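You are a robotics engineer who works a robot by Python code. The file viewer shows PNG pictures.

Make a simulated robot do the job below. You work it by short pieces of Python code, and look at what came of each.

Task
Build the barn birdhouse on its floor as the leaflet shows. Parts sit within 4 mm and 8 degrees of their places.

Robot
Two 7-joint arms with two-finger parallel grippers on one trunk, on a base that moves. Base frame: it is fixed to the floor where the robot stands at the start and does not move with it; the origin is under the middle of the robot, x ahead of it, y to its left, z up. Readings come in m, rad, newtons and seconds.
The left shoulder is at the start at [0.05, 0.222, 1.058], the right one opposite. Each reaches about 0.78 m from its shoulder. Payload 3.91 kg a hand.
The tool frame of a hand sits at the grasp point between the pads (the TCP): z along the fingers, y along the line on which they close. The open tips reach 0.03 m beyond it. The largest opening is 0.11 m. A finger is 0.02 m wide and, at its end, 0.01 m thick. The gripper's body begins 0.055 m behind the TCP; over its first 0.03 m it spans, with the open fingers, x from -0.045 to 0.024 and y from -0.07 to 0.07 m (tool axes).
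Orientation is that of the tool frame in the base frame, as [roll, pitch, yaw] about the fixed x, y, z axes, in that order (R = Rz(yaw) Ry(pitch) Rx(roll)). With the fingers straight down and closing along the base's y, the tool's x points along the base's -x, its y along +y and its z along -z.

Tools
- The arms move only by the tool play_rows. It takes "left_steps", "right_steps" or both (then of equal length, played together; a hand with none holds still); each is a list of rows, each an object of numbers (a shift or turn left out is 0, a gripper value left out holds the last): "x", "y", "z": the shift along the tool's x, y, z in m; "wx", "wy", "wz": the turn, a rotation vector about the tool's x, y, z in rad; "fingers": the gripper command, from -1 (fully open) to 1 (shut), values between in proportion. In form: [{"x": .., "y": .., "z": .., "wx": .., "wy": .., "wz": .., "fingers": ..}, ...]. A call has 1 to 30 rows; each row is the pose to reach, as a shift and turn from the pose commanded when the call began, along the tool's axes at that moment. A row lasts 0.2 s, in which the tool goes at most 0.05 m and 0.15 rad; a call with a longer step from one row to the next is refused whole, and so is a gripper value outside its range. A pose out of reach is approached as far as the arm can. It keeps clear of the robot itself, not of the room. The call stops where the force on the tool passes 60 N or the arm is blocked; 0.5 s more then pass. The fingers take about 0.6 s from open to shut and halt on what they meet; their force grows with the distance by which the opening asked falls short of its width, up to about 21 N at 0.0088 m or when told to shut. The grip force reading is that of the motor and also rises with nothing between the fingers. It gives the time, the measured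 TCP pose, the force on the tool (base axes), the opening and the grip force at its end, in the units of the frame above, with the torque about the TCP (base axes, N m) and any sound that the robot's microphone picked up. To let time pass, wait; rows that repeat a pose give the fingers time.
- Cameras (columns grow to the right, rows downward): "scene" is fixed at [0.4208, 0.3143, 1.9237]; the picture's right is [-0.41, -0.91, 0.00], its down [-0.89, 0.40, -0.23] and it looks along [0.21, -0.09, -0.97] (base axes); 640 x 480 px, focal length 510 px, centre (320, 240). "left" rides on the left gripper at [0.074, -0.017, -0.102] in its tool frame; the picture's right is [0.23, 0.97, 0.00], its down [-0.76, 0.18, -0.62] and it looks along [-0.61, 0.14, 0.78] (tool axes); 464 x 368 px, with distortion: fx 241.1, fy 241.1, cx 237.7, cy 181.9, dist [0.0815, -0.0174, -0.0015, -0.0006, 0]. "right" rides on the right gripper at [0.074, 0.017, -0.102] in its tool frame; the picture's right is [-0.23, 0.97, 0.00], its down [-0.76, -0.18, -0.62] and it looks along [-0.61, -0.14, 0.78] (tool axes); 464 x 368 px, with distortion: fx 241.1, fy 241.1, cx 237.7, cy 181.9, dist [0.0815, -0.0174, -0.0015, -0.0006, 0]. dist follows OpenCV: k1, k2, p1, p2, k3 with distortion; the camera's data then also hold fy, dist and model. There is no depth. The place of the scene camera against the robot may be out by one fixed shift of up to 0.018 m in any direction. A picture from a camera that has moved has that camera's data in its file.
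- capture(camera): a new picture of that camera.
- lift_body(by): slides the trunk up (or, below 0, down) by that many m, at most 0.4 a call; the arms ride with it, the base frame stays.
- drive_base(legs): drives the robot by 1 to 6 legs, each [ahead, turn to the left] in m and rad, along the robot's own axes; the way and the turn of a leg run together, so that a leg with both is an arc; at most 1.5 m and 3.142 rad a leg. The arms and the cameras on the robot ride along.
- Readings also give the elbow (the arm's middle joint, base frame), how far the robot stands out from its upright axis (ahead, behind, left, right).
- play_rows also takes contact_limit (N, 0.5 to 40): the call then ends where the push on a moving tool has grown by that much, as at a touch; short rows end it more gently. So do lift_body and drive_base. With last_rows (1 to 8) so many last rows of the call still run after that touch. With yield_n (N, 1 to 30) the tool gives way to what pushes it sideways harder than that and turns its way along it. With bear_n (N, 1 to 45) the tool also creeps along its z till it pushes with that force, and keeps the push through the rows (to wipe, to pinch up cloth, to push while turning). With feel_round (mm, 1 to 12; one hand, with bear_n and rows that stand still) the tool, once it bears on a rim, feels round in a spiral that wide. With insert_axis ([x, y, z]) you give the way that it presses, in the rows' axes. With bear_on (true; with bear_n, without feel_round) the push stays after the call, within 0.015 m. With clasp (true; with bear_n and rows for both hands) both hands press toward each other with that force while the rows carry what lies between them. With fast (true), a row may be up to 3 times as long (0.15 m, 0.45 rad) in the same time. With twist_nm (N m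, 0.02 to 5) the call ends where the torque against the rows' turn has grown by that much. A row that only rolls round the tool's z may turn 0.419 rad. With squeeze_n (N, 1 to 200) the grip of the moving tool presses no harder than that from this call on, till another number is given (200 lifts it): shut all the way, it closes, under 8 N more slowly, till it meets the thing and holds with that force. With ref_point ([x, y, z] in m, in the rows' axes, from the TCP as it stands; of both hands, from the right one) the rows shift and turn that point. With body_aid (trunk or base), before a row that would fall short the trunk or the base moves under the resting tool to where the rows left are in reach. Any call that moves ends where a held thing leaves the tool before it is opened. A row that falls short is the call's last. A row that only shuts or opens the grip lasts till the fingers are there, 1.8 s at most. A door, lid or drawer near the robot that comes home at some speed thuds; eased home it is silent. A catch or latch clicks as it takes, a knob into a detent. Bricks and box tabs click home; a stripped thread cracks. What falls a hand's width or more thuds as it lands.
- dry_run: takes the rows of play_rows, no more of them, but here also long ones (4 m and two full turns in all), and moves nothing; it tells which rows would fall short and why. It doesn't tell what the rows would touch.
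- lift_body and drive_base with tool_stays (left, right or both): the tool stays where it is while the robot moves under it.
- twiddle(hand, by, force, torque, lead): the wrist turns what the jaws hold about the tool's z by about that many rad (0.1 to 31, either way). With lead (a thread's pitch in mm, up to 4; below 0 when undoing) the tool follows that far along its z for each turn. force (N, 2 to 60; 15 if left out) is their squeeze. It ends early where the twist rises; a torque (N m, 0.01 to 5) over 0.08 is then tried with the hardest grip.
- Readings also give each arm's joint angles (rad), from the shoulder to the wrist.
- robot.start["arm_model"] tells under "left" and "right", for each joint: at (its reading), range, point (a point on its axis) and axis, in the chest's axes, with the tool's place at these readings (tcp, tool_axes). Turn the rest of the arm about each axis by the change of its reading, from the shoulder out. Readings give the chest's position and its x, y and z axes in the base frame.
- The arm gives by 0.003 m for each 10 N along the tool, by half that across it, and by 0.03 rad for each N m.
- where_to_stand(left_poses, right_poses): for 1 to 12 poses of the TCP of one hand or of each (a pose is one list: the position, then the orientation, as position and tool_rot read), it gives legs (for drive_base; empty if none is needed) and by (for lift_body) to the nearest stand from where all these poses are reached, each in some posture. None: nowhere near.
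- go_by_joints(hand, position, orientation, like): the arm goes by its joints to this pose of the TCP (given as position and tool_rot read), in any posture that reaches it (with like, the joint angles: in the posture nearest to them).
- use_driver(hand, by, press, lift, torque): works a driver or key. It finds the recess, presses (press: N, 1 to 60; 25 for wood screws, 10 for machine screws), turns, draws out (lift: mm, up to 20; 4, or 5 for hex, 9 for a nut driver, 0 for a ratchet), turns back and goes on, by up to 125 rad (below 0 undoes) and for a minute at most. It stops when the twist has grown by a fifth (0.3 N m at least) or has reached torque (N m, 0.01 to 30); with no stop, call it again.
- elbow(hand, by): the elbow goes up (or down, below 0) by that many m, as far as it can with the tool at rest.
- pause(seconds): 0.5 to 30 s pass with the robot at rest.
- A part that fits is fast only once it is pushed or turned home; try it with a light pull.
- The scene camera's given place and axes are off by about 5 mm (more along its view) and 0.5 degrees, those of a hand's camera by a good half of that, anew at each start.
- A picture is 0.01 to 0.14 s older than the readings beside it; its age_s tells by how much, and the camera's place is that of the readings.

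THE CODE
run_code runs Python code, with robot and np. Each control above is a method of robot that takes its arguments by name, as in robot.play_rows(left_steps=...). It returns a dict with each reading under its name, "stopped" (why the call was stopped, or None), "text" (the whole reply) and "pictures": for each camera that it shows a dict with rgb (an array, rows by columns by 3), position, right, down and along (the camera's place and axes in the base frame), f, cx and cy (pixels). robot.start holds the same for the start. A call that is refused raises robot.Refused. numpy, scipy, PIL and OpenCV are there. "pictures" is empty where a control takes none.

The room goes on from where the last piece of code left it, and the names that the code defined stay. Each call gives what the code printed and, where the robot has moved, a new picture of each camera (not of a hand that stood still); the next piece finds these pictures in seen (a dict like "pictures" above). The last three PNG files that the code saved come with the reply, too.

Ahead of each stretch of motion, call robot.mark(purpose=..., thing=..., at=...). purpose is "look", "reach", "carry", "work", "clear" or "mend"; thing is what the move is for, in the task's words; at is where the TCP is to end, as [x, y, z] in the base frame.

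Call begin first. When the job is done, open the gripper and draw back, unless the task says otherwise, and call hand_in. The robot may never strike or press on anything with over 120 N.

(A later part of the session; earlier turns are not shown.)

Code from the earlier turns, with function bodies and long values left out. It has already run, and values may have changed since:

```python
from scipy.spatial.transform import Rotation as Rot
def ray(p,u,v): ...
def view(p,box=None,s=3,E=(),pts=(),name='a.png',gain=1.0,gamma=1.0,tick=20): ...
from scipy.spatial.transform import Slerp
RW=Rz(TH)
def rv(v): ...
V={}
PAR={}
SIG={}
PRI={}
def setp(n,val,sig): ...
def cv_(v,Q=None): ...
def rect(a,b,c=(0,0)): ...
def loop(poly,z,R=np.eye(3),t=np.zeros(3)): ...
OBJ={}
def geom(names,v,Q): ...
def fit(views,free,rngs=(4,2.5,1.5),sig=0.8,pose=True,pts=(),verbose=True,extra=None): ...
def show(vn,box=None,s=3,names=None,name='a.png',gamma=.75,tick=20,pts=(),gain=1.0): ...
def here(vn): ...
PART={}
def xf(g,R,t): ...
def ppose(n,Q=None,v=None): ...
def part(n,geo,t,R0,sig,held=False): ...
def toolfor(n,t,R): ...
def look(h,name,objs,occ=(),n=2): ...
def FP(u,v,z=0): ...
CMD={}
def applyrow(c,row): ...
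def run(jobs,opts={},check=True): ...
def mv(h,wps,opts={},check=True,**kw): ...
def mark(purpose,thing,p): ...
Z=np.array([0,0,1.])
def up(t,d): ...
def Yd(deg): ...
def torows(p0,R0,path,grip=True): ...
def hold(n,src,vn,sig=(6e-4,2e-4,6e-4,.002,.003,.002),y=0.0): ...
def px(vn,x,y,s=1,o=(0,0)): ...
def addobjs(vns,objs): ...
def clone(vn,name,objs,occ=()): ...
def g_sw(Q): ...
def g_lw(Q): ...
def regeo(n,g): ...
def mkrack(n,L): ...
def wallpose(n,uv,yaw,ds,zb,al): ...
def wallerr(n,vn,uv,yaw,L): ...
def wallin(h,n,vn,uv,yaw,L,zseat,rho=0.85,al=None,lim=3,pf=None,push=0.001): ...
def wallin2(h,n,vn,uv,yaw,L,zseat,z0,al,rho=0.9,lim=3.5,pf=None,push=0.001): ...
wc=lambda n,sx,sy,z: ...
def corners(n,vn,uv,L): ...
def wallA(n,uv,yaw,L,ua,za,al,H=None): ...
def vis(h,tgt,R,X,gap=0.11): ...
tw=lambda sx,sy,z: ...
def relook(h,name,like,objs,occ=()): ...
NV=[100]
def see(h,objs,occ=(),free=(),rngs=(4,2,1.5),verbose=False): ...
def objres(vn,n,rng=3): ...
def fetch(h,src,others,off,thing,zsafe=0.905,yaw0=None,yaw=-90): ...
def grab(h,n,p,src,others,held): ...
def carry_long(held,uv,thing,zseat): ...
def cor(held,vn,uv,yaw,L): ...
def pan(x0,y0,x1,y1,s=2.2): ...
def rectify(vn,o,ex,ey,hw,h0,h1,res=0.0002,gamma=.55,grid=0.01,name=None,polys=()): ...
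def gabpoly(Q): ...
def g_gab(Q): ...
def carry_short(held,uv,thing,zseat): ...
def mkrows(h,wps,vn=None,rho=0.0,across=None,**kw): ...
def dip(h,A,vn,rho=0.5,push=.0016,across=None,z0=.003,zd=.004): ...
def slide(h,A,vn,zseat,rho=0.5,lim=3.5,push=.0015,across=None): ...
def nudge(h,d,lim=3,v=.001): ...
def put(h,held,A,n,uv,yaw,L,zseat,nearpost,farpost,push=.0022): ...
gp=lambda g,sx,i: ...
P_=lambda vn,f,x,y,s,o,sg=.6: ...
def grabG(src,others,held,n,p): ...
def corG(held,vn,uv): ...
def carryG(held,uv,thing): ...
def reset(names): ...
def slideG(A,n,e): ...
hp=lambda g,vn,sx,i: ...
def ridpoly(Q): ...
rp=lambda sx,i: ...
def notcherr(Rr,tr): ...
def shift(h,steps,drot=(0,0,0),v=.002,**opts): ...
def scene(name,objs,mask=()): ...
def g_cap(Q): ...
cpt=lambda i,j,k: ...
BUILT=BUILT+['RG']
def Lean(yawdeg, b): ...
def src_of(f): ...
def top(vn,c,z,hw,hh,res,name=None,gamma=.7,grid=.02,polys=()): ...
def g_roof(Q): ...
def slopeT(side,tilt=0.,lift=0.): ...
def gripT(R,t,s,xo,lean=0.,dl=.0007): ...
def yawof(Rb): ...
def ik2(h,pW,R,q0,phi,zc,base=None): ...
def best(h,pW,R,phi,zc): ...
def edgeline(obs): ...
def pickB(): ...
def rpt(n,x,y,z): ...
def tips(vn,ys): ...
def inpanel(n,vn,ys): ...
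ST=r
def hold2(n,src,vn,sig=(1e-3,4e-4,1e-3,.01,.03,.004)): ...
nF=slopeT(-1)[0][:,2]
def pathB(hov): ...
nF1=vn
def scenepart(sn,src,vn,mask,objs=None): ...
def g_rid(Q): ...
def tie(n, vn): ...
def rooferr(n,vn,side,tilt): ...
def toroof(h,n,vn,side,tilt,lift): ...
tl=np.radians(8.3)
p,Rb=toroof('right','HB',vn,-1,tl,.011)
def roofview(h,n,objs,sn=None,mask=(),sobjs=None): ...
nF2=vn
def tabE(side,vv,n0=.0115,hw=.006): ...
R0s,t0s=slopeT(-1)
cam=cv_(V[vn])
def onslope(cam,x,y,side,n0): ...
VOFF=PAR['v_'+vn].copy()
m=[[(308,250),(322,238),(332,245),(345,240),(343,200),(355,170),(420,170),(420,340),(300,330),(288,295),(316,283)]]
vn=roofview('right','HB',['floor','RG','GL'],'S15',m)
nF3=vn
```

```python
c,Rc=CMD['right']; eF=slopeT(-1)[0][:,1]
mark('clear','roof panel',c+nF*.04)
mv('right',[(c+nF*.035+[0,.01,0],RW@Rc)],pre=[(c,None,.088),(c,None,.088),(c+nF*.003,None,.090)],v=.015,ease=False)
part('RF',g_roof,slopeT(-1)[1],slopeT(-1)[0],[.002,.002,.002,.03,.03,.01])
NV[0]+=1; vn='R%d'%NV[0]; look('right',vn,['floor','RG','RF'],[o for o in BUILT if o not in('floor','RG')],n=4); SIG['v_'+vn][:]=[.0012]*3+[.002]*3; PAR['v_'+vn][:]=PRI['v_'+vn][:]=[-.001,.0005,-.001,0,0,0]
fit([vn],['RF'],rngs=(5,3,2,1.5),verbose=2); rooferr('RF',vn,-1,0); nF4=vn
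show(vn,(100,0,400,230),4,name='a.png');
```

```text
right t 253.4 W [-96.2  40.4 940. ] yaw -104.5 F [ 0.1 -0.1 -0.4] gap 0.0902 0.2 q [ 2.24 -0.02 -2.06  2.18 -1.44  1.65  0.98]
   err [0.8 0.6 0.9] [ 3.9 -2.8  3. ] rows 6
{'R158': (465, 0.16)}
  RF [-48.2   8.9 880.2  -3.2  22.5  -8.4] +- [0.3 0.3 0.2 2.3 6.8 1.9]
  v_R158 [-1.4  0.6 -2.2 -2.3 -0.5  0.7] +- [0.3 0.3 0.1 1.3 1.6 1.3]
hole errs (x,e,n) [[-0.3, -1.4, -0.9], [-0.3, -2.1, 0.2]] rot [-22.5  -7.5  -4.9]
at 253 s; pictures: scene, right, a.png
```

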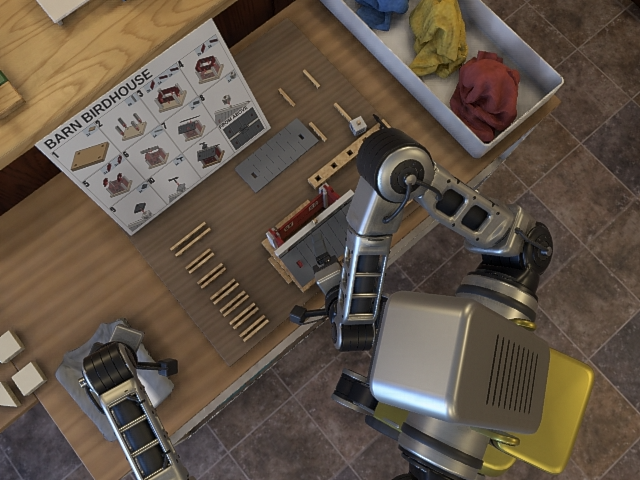

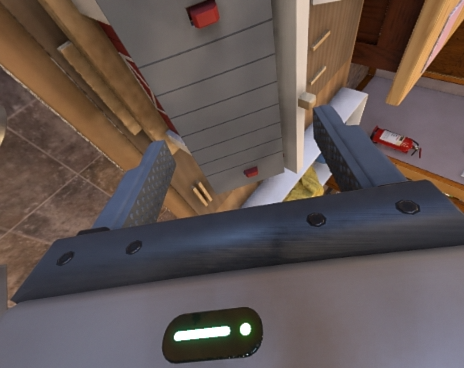

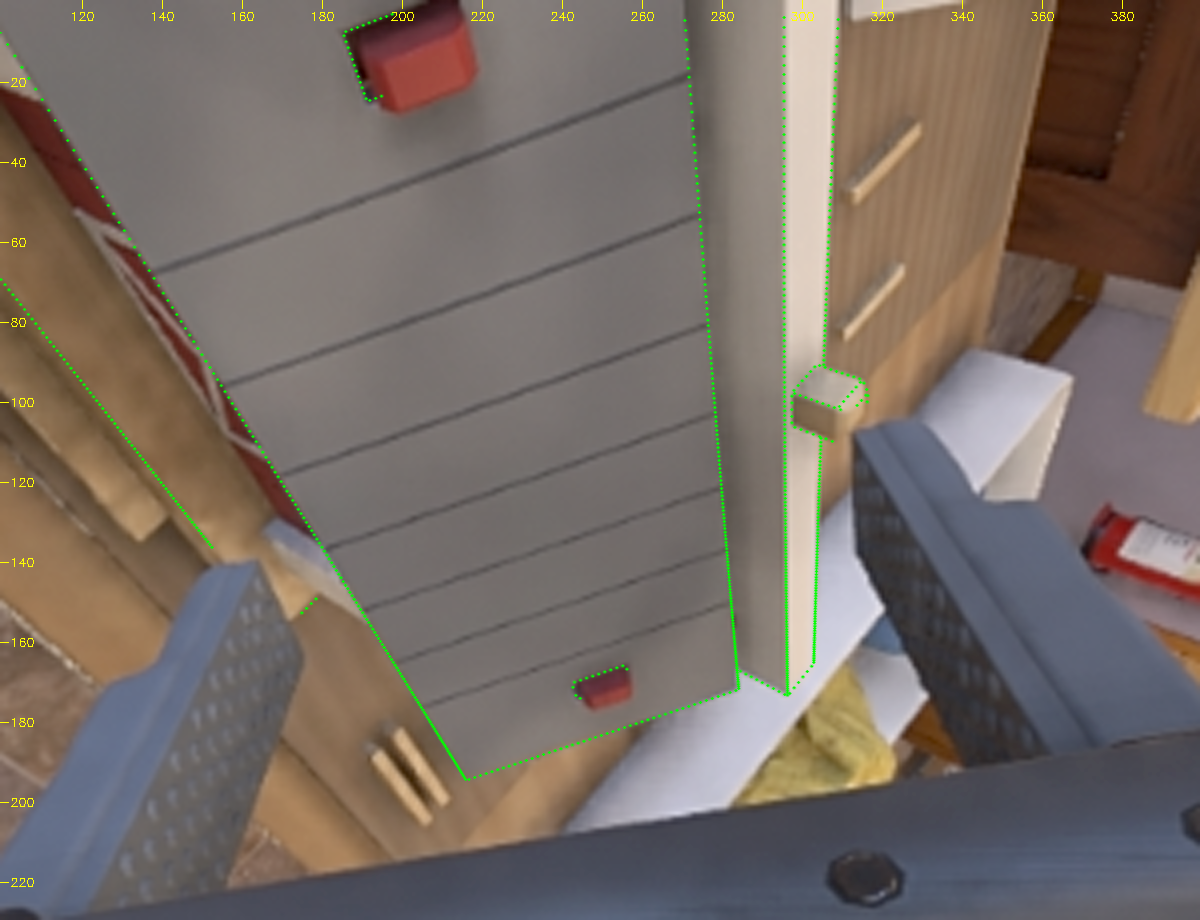

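```python
PAR['gab'][1:4]=[.0129,.0629,np.radians(35.1)]; PAR['gab'][7:10]=[.0065,.0060,.0115]; PRI['gab']=PAR['gab'].copy()
rooferr('RF',nF4,-1,0); BUILT.append('RF')
pA,RAt=gripT(*ppose('RA'),1,.012,0,dl=.0017); mark('reach','roof panel',pA)
c,Rc=CMD['right']; Rm=RW@Slerp([0,1],Rot.from_matrix([Rc,RW.T@RAt]))([.15,.6]).as_matrix()
job=mkrows('right',[(np.array([-.085,.035,1.01]),Rm[0]),(np.array([.02,0.0,1.03]),Rm[1]),(np.array([.125,-.03,.945]),RAt,.10)],rad=.05,v=.04)
for row,g in zip(*job):
    p,R=applyrow(CMD['right'],row); print(p.round(3),[(p+R@[0,y,.031]).round(3)[[0,2]] for y in(-g/2-.01,g/2+.01)])
print(robot.dry_run(right_steps=job[0])['text'])
```

```text
hole errs (x,e,n) [[-0.3, -1.0, -0.8], [-0.3, -1.8, 0.4]] rot [ 1.8 -7.4 -5. ]
[-0.093  0.038  0.96 ] [array([-0.114,  0.901]), array([-0.033,  0.976])]
[-0.084  0.035  0.994] [array([-0.107,  0.936]), array([-0.022,  1.006])]
[-0.061  0.027  1.012] [array([-0.09 ,  0.956]), array([0.001, 1.018])]
[-0.032  0.017  1.02 ] [array([-0.067,  0.968]), array([0.031, 1.019])]
[0.    0.007 1.023] [array([-0.04 ,  0.974]), array([0.063, 1.015])]
[ 0.031 -0.003  1.016] [array([-0.014,  0.971]), array([0.093, 1.001])]
[ 0.06  -0.012  0.997] [array([0.01 , 0.956]), array([0.122, 0.978])]
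[ 0.087 -0.019  0.976] [array([0.033, 0.938]), array([0.148, 0.951])]
[ 0.114 -0.027  0.953] [array([0.056, 0.921]), array([0.175, 0.924])]
[ 0.125 -0.03   0.945] [array([0.065, 0.914]), array([0.185, 0.914])]
every row is in reach
at 253 s; pictures: scene
```

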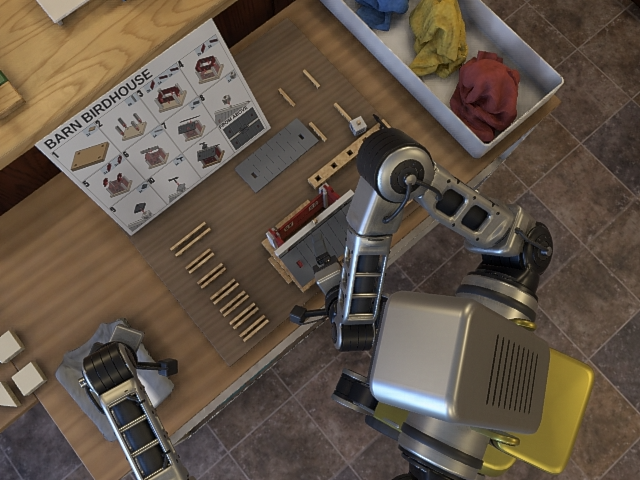

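```python
X=[FP(.064,-.085,.095),FP(.064,-.064,.095),FP(.043,-.064,.095),FP(.06,-.064,0),FP(.037,-.075,.126),FP(.037,.075,.126)]
for tg in([.125,-.03,.945],[.11,-.03,.96],[.12,.01,.96],[.14,.02,.95],[.11,.02,.97]): print(tg,vis('right',tg,RAt,X,.11))
```

```text
[0.125, -0.03, 0.945] [(175, 167, ''), (166, 148, ''), (144, 152, 'X'), (181, 107, ''), (131, 184, 'X'), (-43, -84, 'X')]
[0.11, -0.03, 0.96] [(192, 156, ''), (185, 137, ''), (163, 141, ''), (194, 100, ''), (154, 171, 'X'), (11, -87, 'X')]
[0.12, 0.01, 0.96] [(195, 187, ''), (189, 172, ''), (170, 176, ''), (197, 131, ''), (161, 204, ''), (54, 21, '')]
[0.14, 0.02, 0.95] [(179, 203, ''), (172, 189, ''), (153, 192, 'X'), (184, 143, ''), (143, 222, 'X'), (24, 52, '')]
[0.11, 0.02, 0.97] [(207, 187, ''), (202, 173, ''), (184, 176, ''), (207, 133, ''), (176, 203, ''), (89, 36, '')]
at 253 s; pictures: none, as the robot has not moved
```

```python
mv('right',[(np.array([-.085,.035,1.01]),Rm[0]),(np.array([.02,0.02,1.03]),Rm[1]),(np.array([.12,.01,.96]),RAt,.105)],rad=.05,v=.04)
NV[0]+=1; vn='R%d'%NV[0]; look('right',vn,BUILT+['RA'],n=4); SIG['v_'+vn][:]=[.0012]*3+[.002]*3; nH=vn
V[vn]['objs']=['floor','RA','WB1']; V[vn]['occ']=[o for o in BUILT if o not in V[vn]['objs']]
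fit([vn],[],rngs=(4,2.5,1.5),verbose=1); V[vn]['objs']=BUILT+['RA']; V[vn]['occ']=[]
show(vn,(0,0,260,250),4.4,name='a.png');
```

```text
right t 256.2 W [120.7   8.  962.3] yaw -88.8 F [ 0.5 -0.7  0.5] gap 0.1052 0.0 q [ 1.97  0.65 -1.94  1.44 -1.24  1.5  -0.44]
   err [ 0.7 -2.   2.3] [ 1.4  0.2 -2. ] rows 9
{'R159': (245, 0.1)}
  v_R159 [-0.6  0.9 -0.2  0.2  0.6 -0.1] +- [0.3 0.3 0.2 1.4 1.4 1.2]
at 256 s; pictures: scene, right, a.png
```

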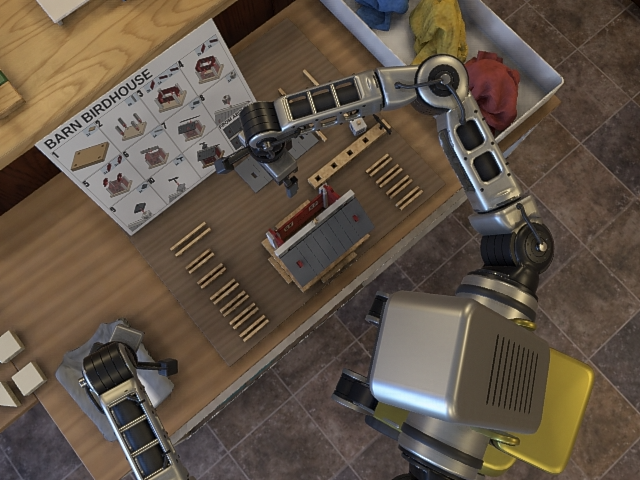

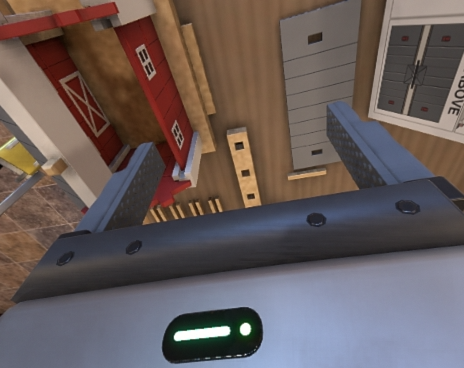

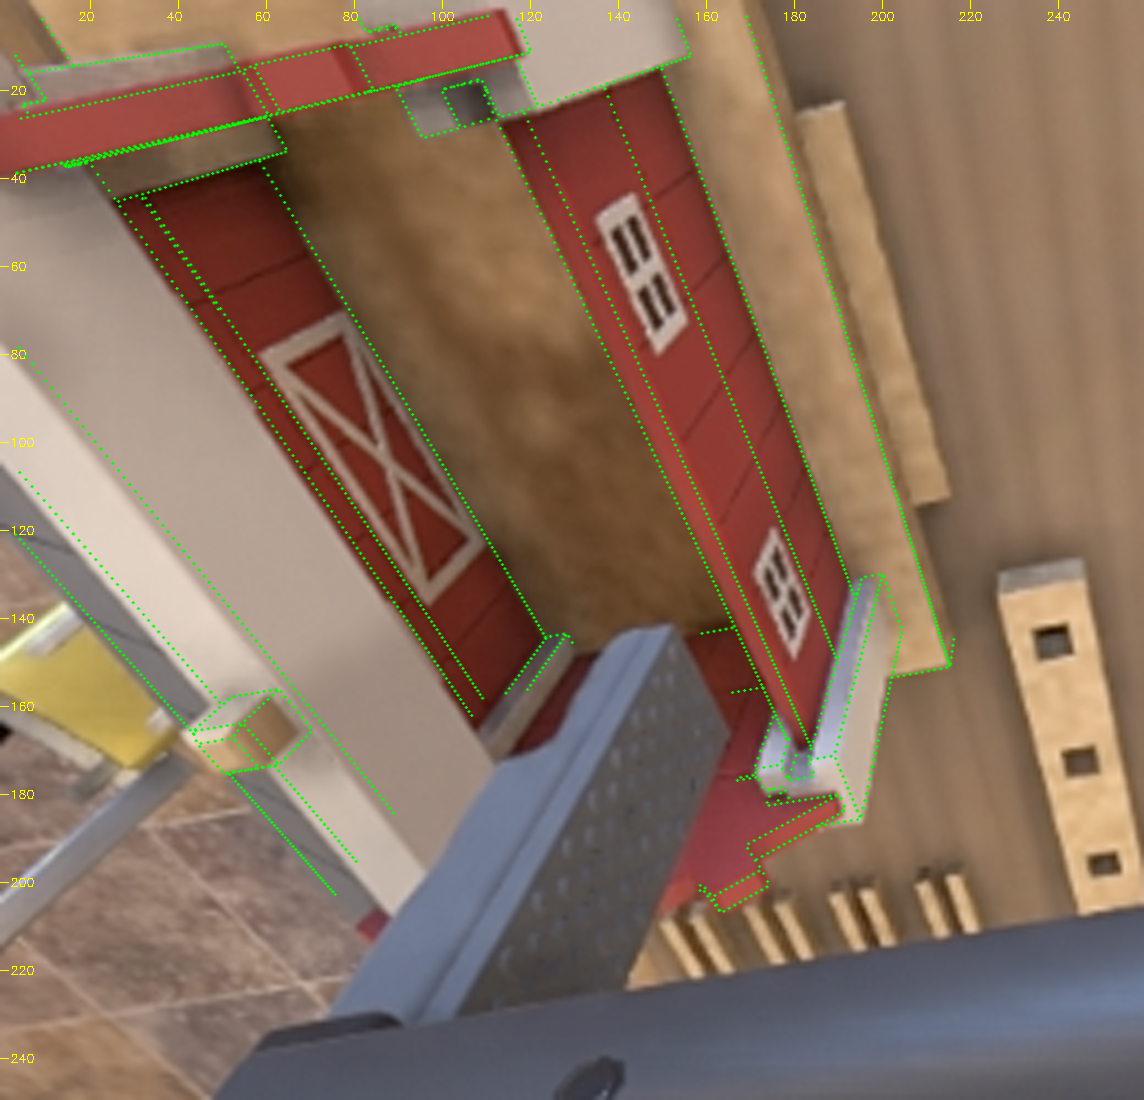

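```python
scene('S16',BUILT+['RA'],[[(213,150),(240,100),(330,80),(330,140),(305,198),(285,198),(262,168),(225,178)]])
setp('RG',[-.0099,.0086,.889,0,0,0],[.0015,.001,.003,.01,.03,.01])
setp('RF',np.r_[slopeT(-1)[1]+[0,0,.001],0,0,0],[.002,.002,.002,.01,.03,.01]); PART['RF']['R0']=slopeT(-1)[0]
for g_ in('GL','GR'): PRI[g_]=PAR[g_].copy(); PRI[g_][3:]=0; PAR[g_]=PRI[g_].copy(); SIG[g_][:]=[.0015,.001,.0005,.01,.01,.01]
for k in('BR','BL','FR','FL'): PRI[k]=PAR[k].copy()
for n_ in (nF1,nF2,nF3,nF4): setp('v_'+n_,[-.001,.0005,-.0003,0,0,0],[.001,.001,.001,.002,.002,.002])
SIG['rid'][:]=0; SIG['rid'][[0,2,6,7]]=[.0004,.001,.0004,.001]; PRI['rid']=PAR['rid'].copy()
SIG['gab'][:]=0; SIG['gab'][[1,2,3,6,9]]=[.001,.001,.01,.001,.001]
V[nF4]['objs']=['floor','RG','RF','FR']; V[nF4]['occ']=[o for o in BUILT if o not in V[nF4]['objs']]
fit([nF1,nF2,nF4,nH,'S16'],['RG','RF','rid','peg_c','GL','GR','gab','BR','BL','WB2'],rngs=(4,3,2,1.5,1.5),verbose=2)
show(nH,(0,0,260,250),4.4,name='a.png');show(nF4,(100,0,400,230),4,name='b.png');
```

```text
{'R155': (316, 0.18), 'R156': (349, 0.17), 'R158': (491, 0.14), 'R159': (1038, 0.19), 'S16': (316, 0.24)}
  RG [ -9.9   8.7 887.7  -0.5 -10.2  -4.5] +- [0.2 0.2 0.3 1.3 4.9 1.4]
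  RF [-48.3   8.7 881.5  -1.6   1.2  -9.8] +- [0.2 0.2 0.2 2.  5.2 1.6]
  rid [  6.2 100.3  31.7  75.2   3.6   4.5   4.    9.4] +- [0.1 0.  0.2 0.  0.  0.  0.  0.1]
  peg_c [1.4 1.6] +- [0.1 0.2]
  GL [-10.4  83.  850.3  -9.4  -2.7  10.3] +- [0.8 0.2 0.5 2.8 9.2 2.8]
  GR [ -9.7 -67.2 850.4  -1.1   1.8   2.6] +- [0.6 0.5 0.5 9.3 8.7 9. ]
  gab [ 44.2  13.1  63.1 614.3   6.5  42.   32.1   6.5   6.   11.2] +- [0.  0.7 0.5 9.5 0.  0.  0.3 0.  0.  0.5]
  BR [ 44.  -66.6 861.3   3.5  41.8  11.1] +- [ 0.2  0.3  0.3  6.1  4.  11.5]
  BL [ 39.8  83.9 861.1   0.9   4.1   2.3] +- [0.2 0.1 0.3 2.8 3.  9.7]
  WB2 [ 41.7   9.2 849.4   8.4 -17.1  12.9] +- [0.4 0.7 0.8 8.7 8.4 4.5]
  v_R155 [-1.3  0.7 -0.2 -0.6  0.3 -0.1] +- [0.3 0.4 0.3 1.8 1.8 1.6]
  v_R156 [-1.6  0.8  1.   0.4  0.8  0.8] +- [0.3 0.4 0.2 1.5 1.7 1.5]
  v_R158 [-1.3  0.4 -0.7 -0.7  1.5 -0.4] +- [0.2 0.2 0.2 1.2 1.4 1.2]
  v_R159 [-0.8  0.4 -0.4  1.7 -0.6  0.7] +- [0.3 0.2 0.1 1.  1.1 0.6]
at 256 s; pictures: a.png, b.png
```

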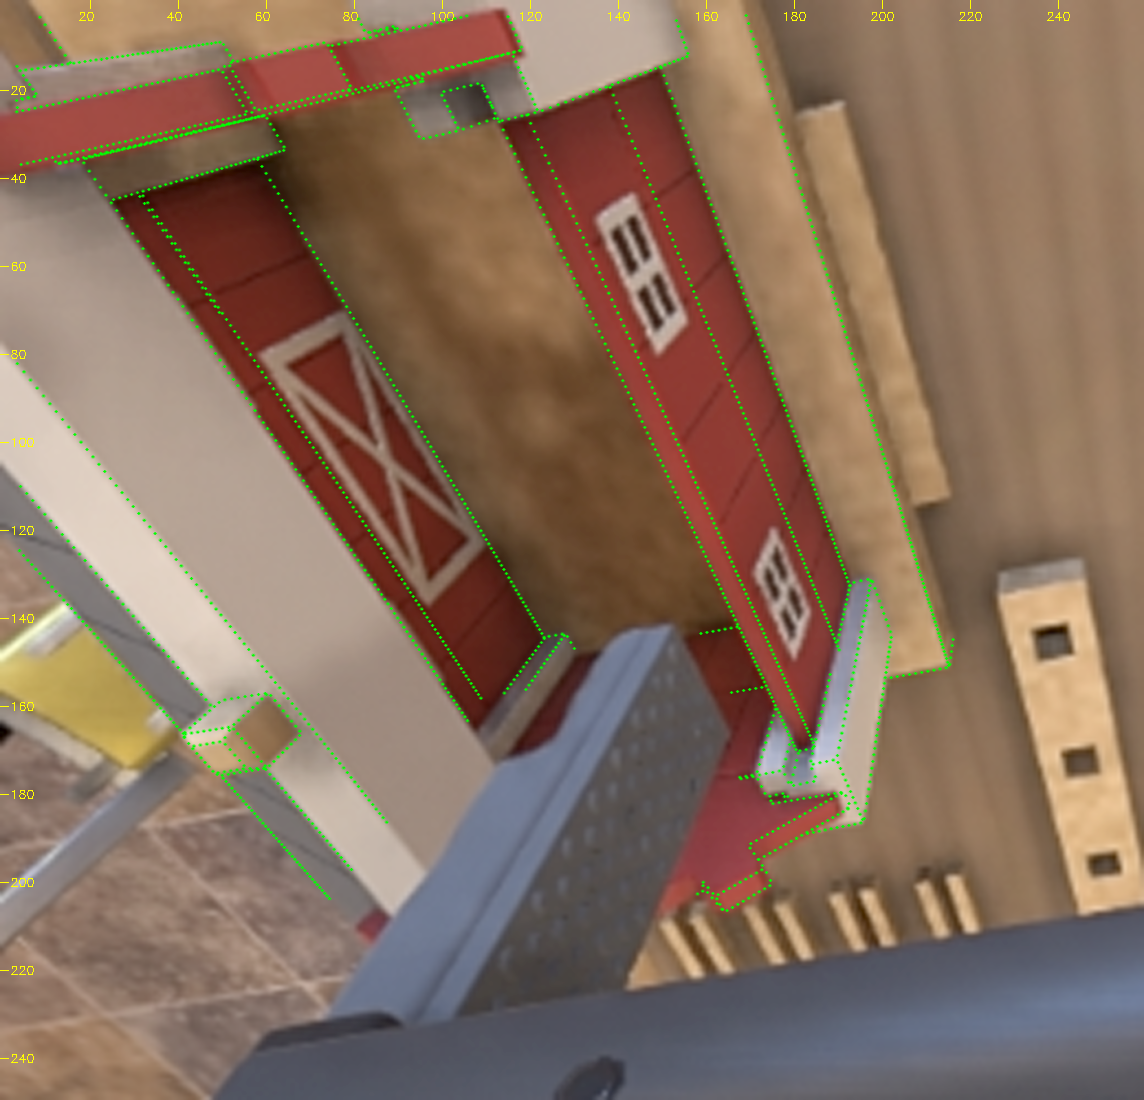

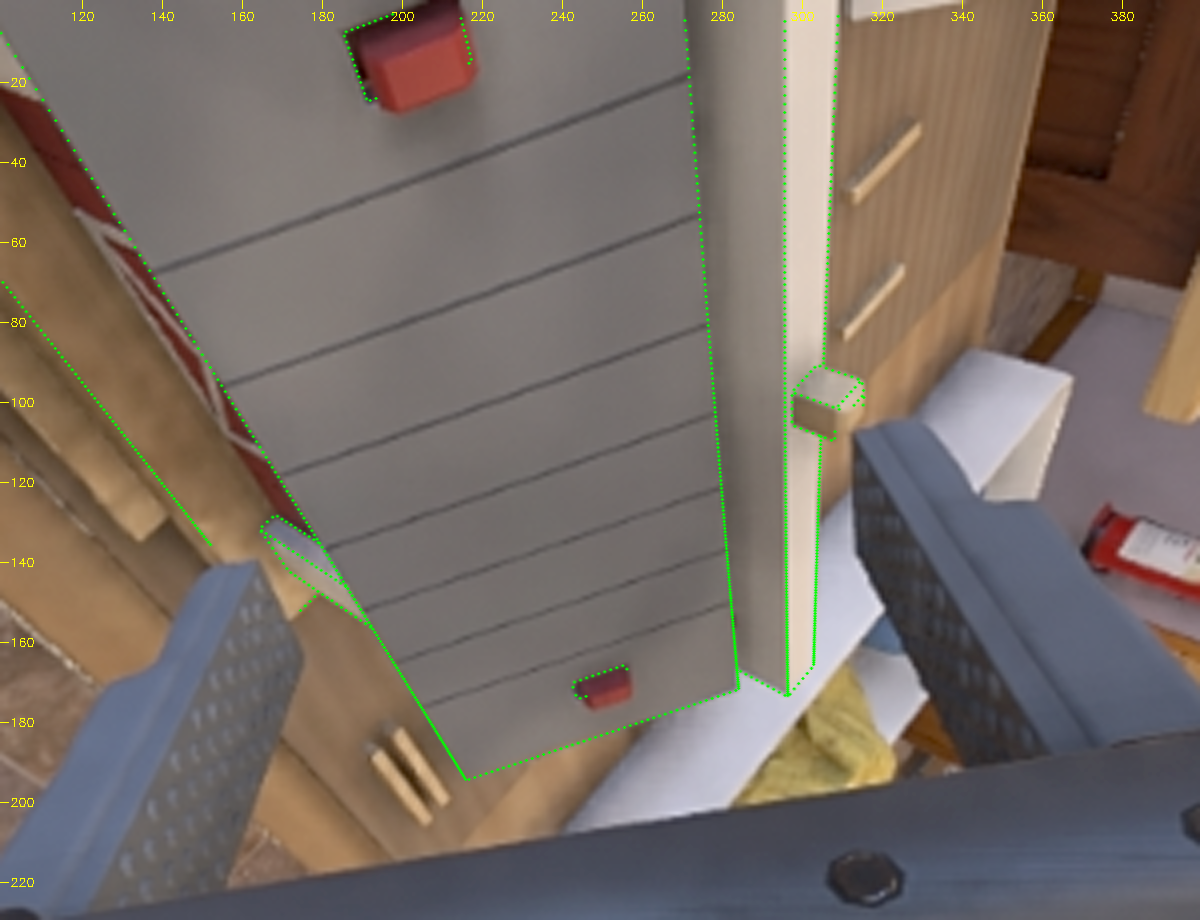

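```python
E=geom(['BR'],V[nH],PAR)[0].reshape(-1,3); print(E[:,0].max(),E[:,1].min(),E[:,1].max()); hwP=E[:,0].max()-PAR['BR'][0]
Rn_=rv([0,np.radians(25),0])@RW.T@Yd(-90); print(Rn_.round(2))
sy=-np.sign(Rn_[0,1]); loc=np.array([0,sy*(.0526+.010),.031])
tip0=np.array([.0402+hwP,-.0666,.850]); pN=tip0-Rn_@loc-[-.0008,.0004,0]; print(hwP,pN)
mark('mend','back-right post',pN)
job=mkrows('right',[(pN+[.02,.005,.04],RW@Rn_),(pN+[.010,0,0],RW@Rn_)],v=[.035,.02],rad=.015)
for row in job[0]:
    p,R=applyrow(CMD['right'],row); print(p.round(3),(p+R@loc).round(3))
run({'right':job})
NV[0]+=1; vn='R%d'%NV[0]; look('right',vn,['floor','RA','WB1','WB2','BR','GR'],[o for o in BUILT if o not in('floor','WB1','WB2','BR','GR')],n=3); SIG['v_'+vn][:]=[.0012]*3+[.002]*3
fit([vn],[],rngs=(4,2.5,1.5),verbose=1); t_,R_=here(vn); print('tip',((t_+R_@loc)*1000).round(1))
show(vn,(0,0,300,240),3.8,name='a.png',pts=[t_+R_@(loc+[x,0,0]) for x in(-.01,.01)]);
```

```text
0.05412782289714847 -0.0767443467322402 -0.05607246676771804
[[-0.    0.91 -0.42]
 [ 1.    0.    0.  ]
 [ 0.   -0.42 -0.91]]
0.010168943456661021 [ 0.121  -0.0669  0.8516]
[ 0.123 -0.002  0.949] [ 0.059 -0.003  0.922]
[ 0.129 -0.021  0.93 ] [ 0.062 -0.022  0.912]
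[ 0.135 -0.041  0.911] [ 0.066 -0.042  0.901]
[ 0.139 -0.059  0.892] [ 0.07  -0.059  0.89 ]
[ 0.137 -0.064  0.875] [ 0.067 -0.064  0.874]
[ 0.133 -0.066  0.858] [ 0.063 -0.066  0.857]
[ 0.131 -0.067  0.852] [ 0.061 -0.067  0.85 ]
right t 258.0 W [131.6 -67.8 851. ] yaw -89.6 F [-0.4  0.2  0.9] gap 0.1052 0.0 q [ 1.66  0.68 -1.97  1.06 -1.04  1.64 -0.84]
   err [ 0.6 -0.9 -0.6] [0.5 2.3 5.2] rows 7
{'R160': (565, 0.34)}
  v_R160 [ 0.4 -0.2 -1.3 -2.2  1.6  3. ] +- [0.1 0.1 0.1 0.9 1.1 1.1]
tip [ 62.3 -68.4 848.3]
at 258 s; pictures: scene, right, a.png
```

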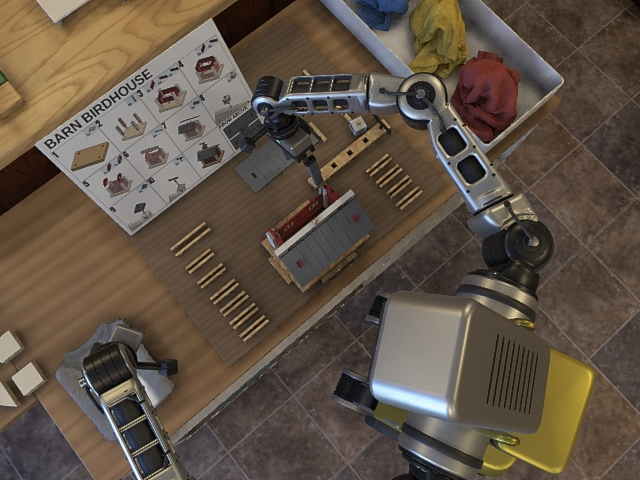

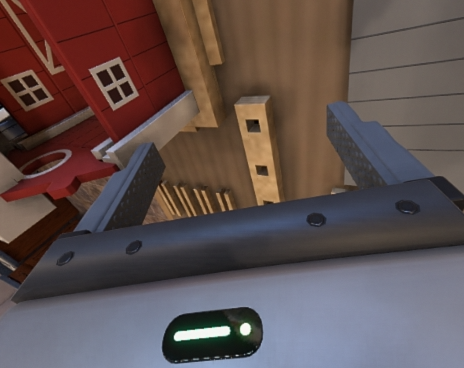

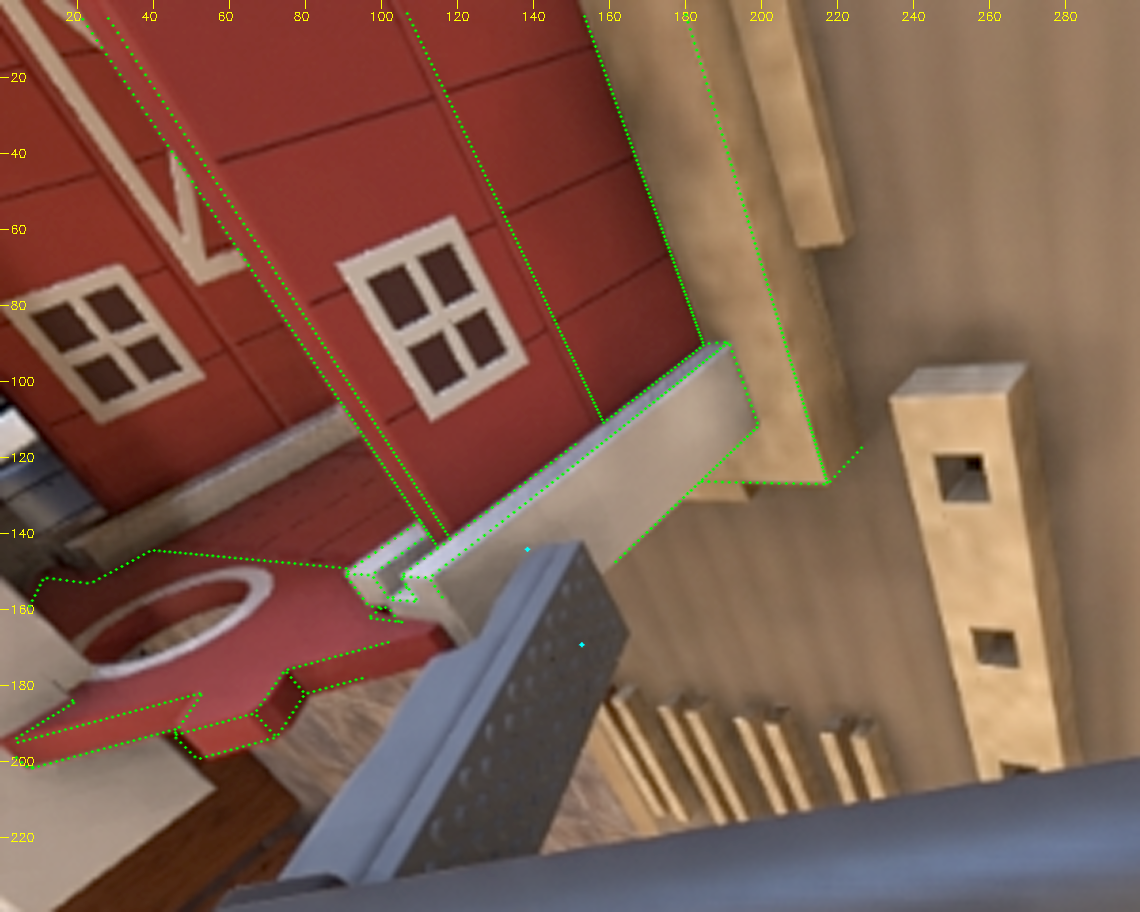

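```python
shift('right',[[-.006,.0015,.002],[-.0112,.0015,.002]],v=[.003,.0015],contact_limit=2.5); print(ST['right_ft_torque'])
def postlook():
    NV[0]+=1; vn='R%d'%NV[0]; look('right',vn,['floor','RA','WB1'],[o for o in BUILT if o not in('floor','WB1')],n=3); SIG['v_'+vn][:]=[.0007]*3+[.002]*3; PAR['v_'+vn][:]=PRI['v_'+vn][:]=[-.0003,0,-.0008,0,0,0]
    fit([vn],[],rngs=(3,2,1.5),verbose=0); V[vn]['objs']=['floor','RA','WB1','BR','GR','WB2']; V[vn]['occ']=[o for o in BUILT if o not in V[vn]['objs']]
    return vn
vn=postlook(); t_,R_=here(vn); print('tip',((t_+R_@loc)*1000).round(1))
show(vn,(40,60,240,220),5.5,name='a.png',pts=[t_+R_@(loc+[x,0,0]) for x in(-.01,.01)]);
```

```text
right t 259.5 W [119.1 -64.9 853.3] yaw -89.8 F [ 0.9 -0.3 -0.6] gap 0.1051 0.0 q [ 1.68  0.71 -1.97  1.14 -1.04  1.62 -0.79]
   err [-0.7  0.5 -0.3] [0.5 2.3 3.2] rows 6
[0.0, 0.0, 0.02]
tip [ 50.9 -66.9 850.6]
at 260 s; pictures: scene, right, a.png
```

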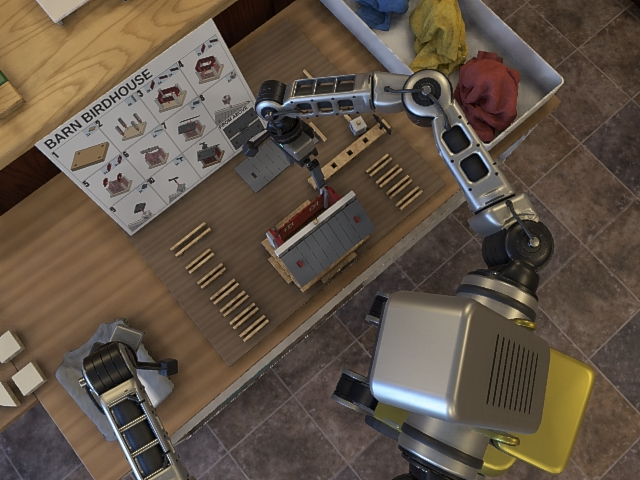

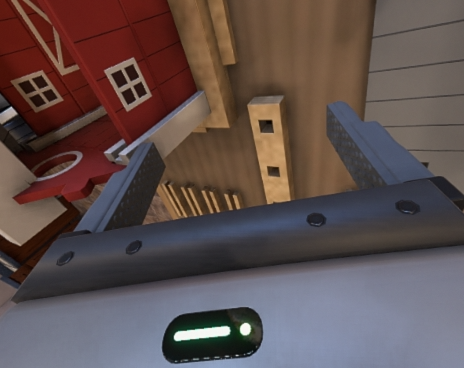

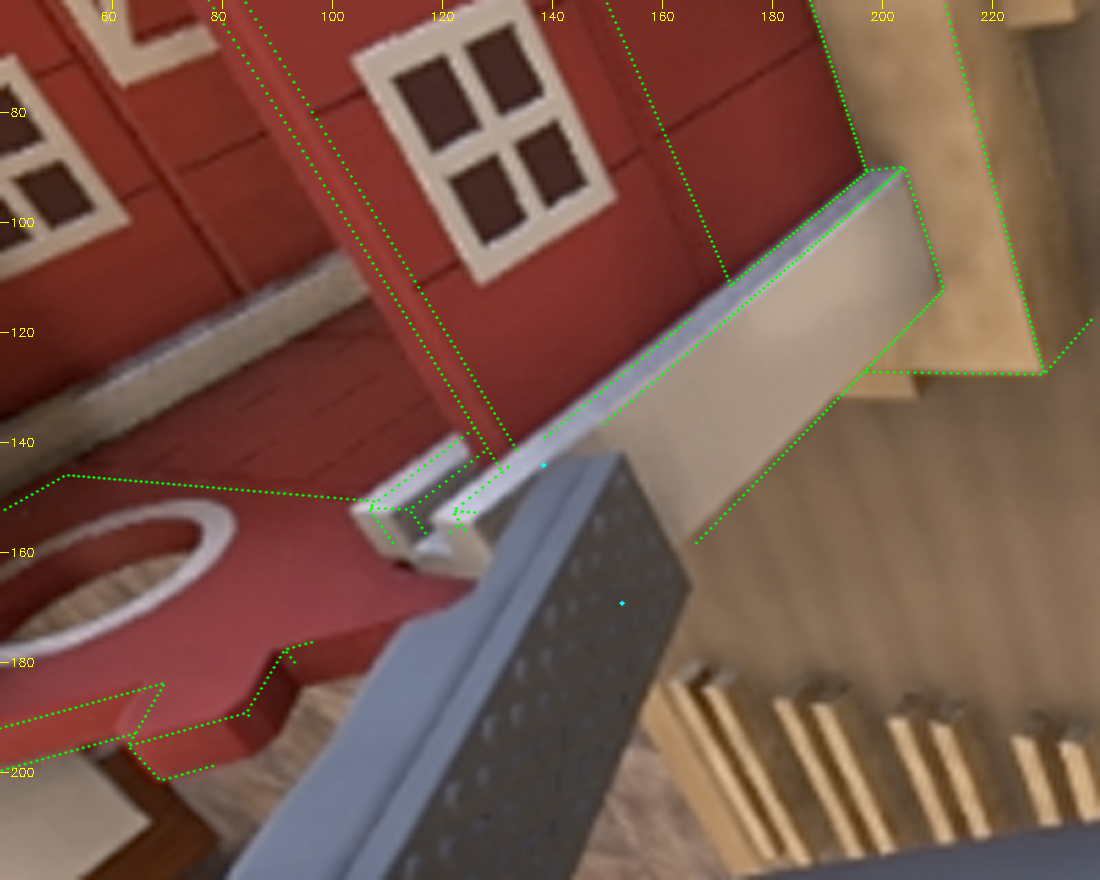

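```python
PAR['BR'][[0,4]]=[.0416,.016]; PRI['BR']=PAR['BR'].copy(); PAR['WB2'][[0,5]]=[.0406,0]; PRI['WB2']=PAR['WB2'].copy()
fit([vn],['BR','WB2','GR'],rngs=(3,2,1.5),verbose=1)
show(vn,(40,60,240,220),5.5,name='a.png');
```

```text
{'R161': (530, 0.16)}
  BR [ 40.  -67.3 861.5  19.5 -13.5   3.6] +- [0.5 0.3 0.3 3.1 4.8 8.2]
  WB2 [ 40.6   9.2 850.2   4.3 -47.   -0.1] +- [0.8 1.  0.5 5.7 8.8 8.4]
  GR [-10.4 -67.2 850.7  -8.9   2.    4. ] +- [0.9 0.4 0.3 5.1 3.8 3. ]
  v_R161 [ 0.7 -1.  -0.7 -0.7 -1.   0. ] +- [0.2 0.3 0.2 1.7 1.8 1.6]
at 260 s; pictures: a.png
```

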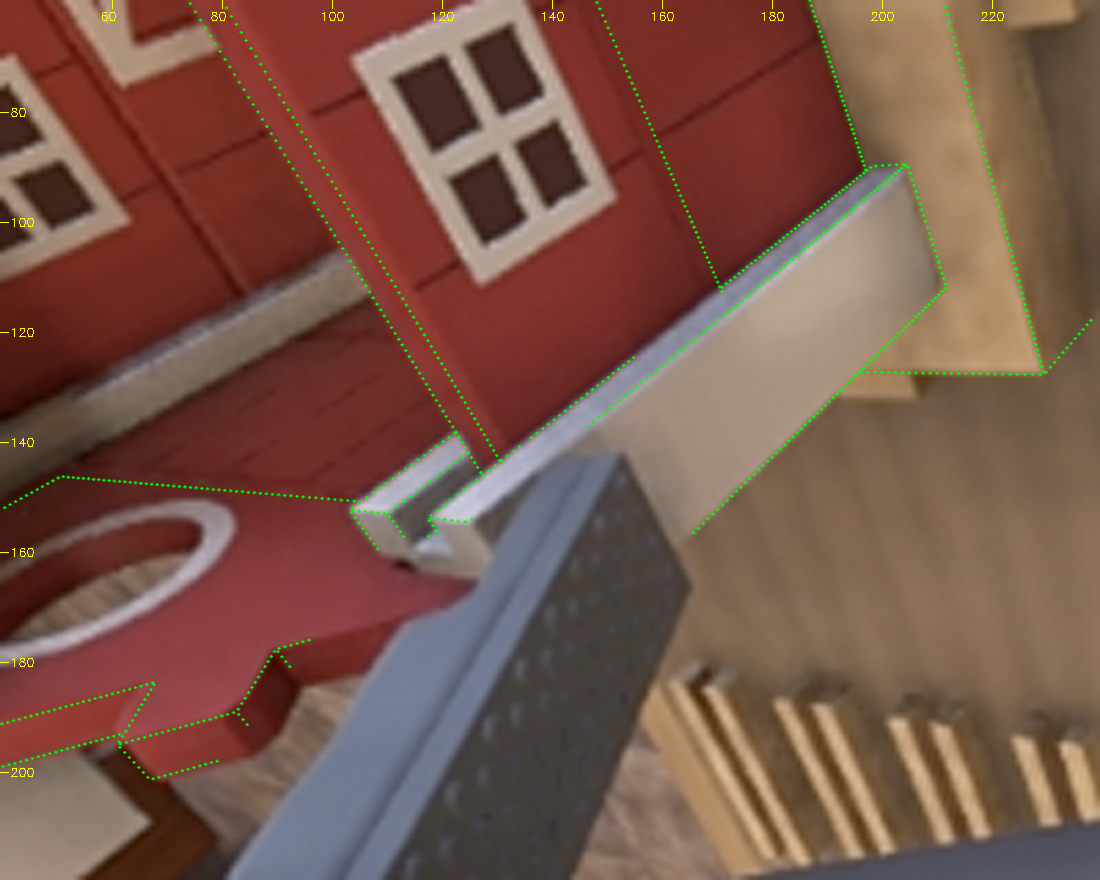

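```python
pA,RAt=gripT(*ppose('RA'),1,.02,0,dl=.0017); mark('reach','roof panel',pA)
c,Rc=CMD['right']
mv('right',[(c+[.025,.002,.003],RW@Rc),(up(pA,.055)+[-.01,0,0],RAt,.098),(up(pA,.016),RAt,.094)],v=[.015,.03,.02],rad=[.01,.02])
vn=see('right',['RA'],verbose=False); nA1=vn
print(objres(vn,'RA')); t_,R_=here(vn); print(((pA-t_)*1000).round(1),inpanel('RA',vn,[-.047,.047]))
show(vn,(0,0,464,240),2.6,name='a.png');
```

```text
right t 261.9 W [212.4 -38.9 792.7] yaw -88.8 F [-0.1  0.4 -1. ] gap 0.0941 0.1 q [ 1.62  0.56 -2.06  0.95 -1.26  1.23 -0.83]
   err [-0.8 -1.7 -1.5] [-4.5 -4.1 -2. ] rows 8
(178, 0.12)
[ -0.    0.9 -15.8] [[ 29.   42.5  17.3]
 [ 29.  -51.5  17.6]]
at 262 s; pictures: scene, right, a.png
```

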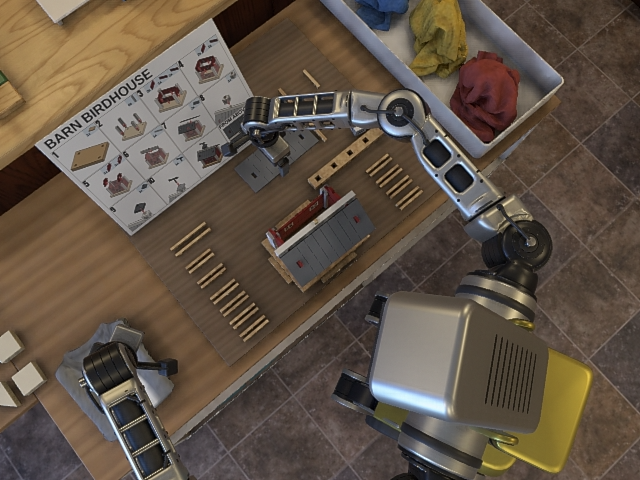

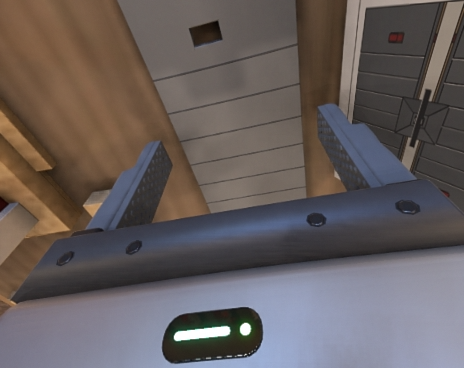

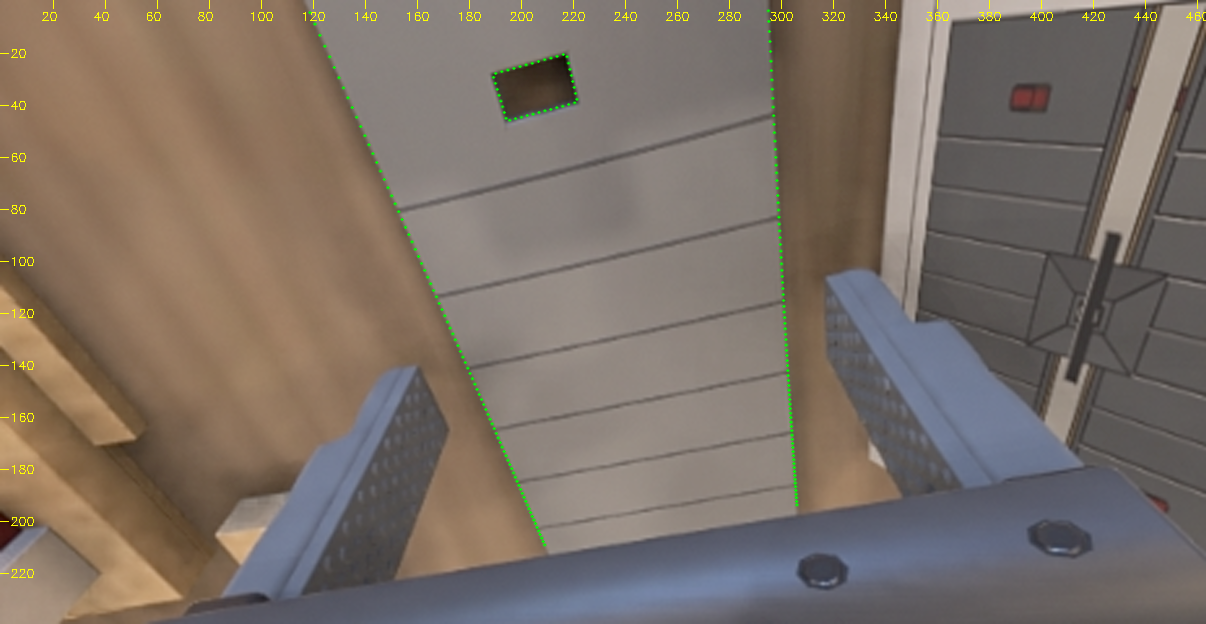

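```python
c,Rc=CMD['right']; t_,R_=here(vn); d=pA-t_; Rn=RW@((RW.T@RAt)@R_.T@Rc)
mv('right',[],pre=[(c+d+Z*.009,Rn,.094),(c+d+Z*.004,Rn,.090),(c+d+Z*.0015,Rn,.090),(c+d,Rn,.090)],opts=dict(contact_limit=2.5))
vn=see('right',['RA'],verbose=False); nA2=vn
print(objres(vn,'RA'),inpanel('RA',vn,[-.045,.045]),ST['right_ft_torque'])
show(vn,(100,0,400,240),3.5,name='a.png');
```

```text
right t 263.1 W [213.7 -36.9 779. ] yaw -88.8 F [-0.6  0.2  0.8] gap 0.0901 0.1 q [ 1.58  0.54 -2.05  0.92 -1.25  1.21 -0.85]
   err [ 0.5 -0.6  0.6] [-1.8 -1.  -1.7] rows 4
(168, 0.11) [[ 30.8  40.3   3.3]
 [ 30.7 -49.7   3. ]] [0.0, 0.03, -0.04]
at 263 s; pictures: scene, right, a.png
```

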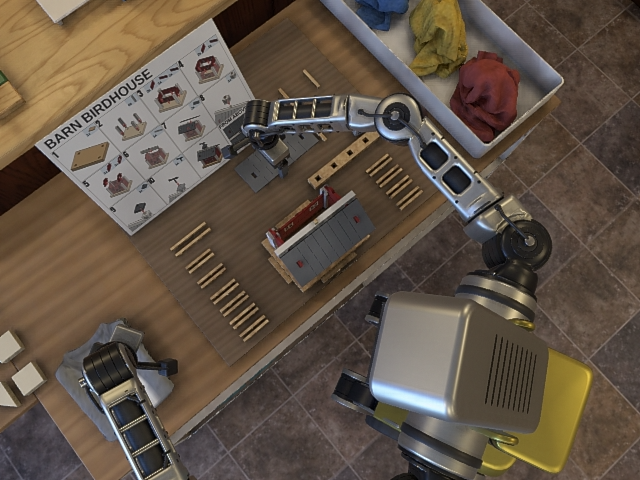

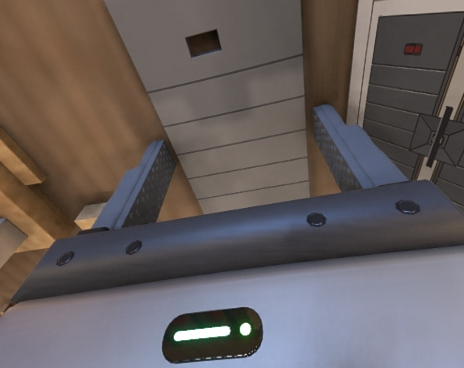

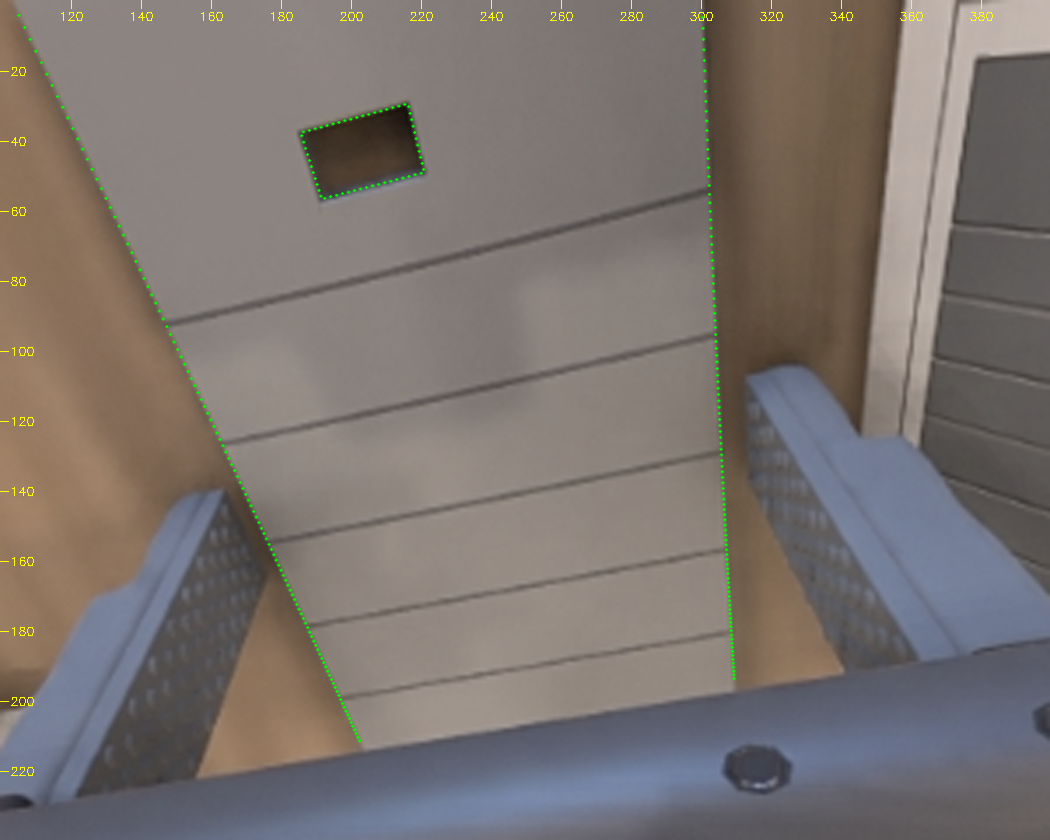

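```python
c,Rc=CMD['right']; a=c+[-.0003,0,-.0011]
mv('right',[],pre=[(a,None,.086),(a,None,0.0),(a,None,0.0)],check=False)
vn=see('right',['RA'],verbose=False); nA3=vn
hold2('HA','RA',vn); V[vn]['objs']=['HA']; fit([vn],['HA'],rngs=(2,1.5))
print(inpanel('HA',vn,[-.041,.041]),ST['right_ft_torque'])
tl=np.radians(9.3); Rs,ts=slopeT(1,tl); pK,RK_=toolfor('HA',ts,Rs); nK=slopeT(1)[0][:,2]; R0s,t0s=slopeT(1)
print(pK,yawof(RK_),'finger in slope frame',[((pK+RW.T@RK_@np.array([.01,y,.0312])-t0s)@R0s*1000).round(1) for y in(-.041,-.051,-.055)],'ridge corner',((FP(.0062,0,.9194-PAR['floor'][2])-t0s)@R0s*1000).round(1),'hole',((ts-t0s)@R0s*1000).round(1))
for zc in(1.075,1.13,1.18):
    for nm_,p in(('place',pK),('hover',pK+nK*.035)):
        q,e,el,m=best('right',p,RK_,25,zc); print(zc,nm_,'err %.3f m %.2f'%(e,m),q.round(2))
```

```text
right t 263.9 W [213.5 -36.5 778.8] yaw -88.8 F [-0.9  0.9  1.6] gap 0.0809 21.1 q [ 1.58  0.54 -2.05  0.92 -1.26  1.21 -0.84]
   err [ 0.6 -0.3  1.5] [-3.8 -3.1 -1.7] rows 3
{'R164': (137, 0.11)}
  HA [-20.8  -4.6  32.5  -4.2   2.3   2.7] +- [0.1 0.1 0.2 6.2 4.2 1.3]
  v_R164 [-0. -0.  0. -0. -0.  0.] +- [0.7 0.7 0.7 1.  1.  1. ]
[[ 30.8  36.5   2.7]
 [ 30.9 -45.5   2.3]] [-0.07, -0.03, 0.0]
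[0.0563 0.0296 0.9057] -89.80337044933087 finger in slope frame [array([30.8, 35.3, 12.5]), array([30.8, 45.2, 14.2]), array([30.7, 49.1, 14.9])] ridge corner [ 0.  46.7 13. ] hole [ 0.  -0.4  5.2]
1.075 place err 0.000 m 0.23 [ 1.8   0.4  -2.24  0.98 -0.48  1.78 -0.76]
1.075 hover err 0.000 m 0.11 [ 1.81  0.35 -2.26  0.83 -0.45  1.89 -0.8 ]
1.13 place err 0.000 m 0.29 [ 1.68  0.38 -2.23  0.93 -0.53  1.71 -0.81]
1.13 hover err 0.000 m 0.18 [ 1.7   0.33 -2.25  0.79 -0.49  1.83 -0.85]
1.18 place err 0.000 m 0.33 [ 1.56  0.34 -2.22  0.83 -0.56  1.68 -0.87]
1.18 hover err 0.000 m 0.22 [ 1.58  0.3  -2.24  0.7  -0.53  1.79 -0.9 ]
at 264 s; pictures: scene, right
```

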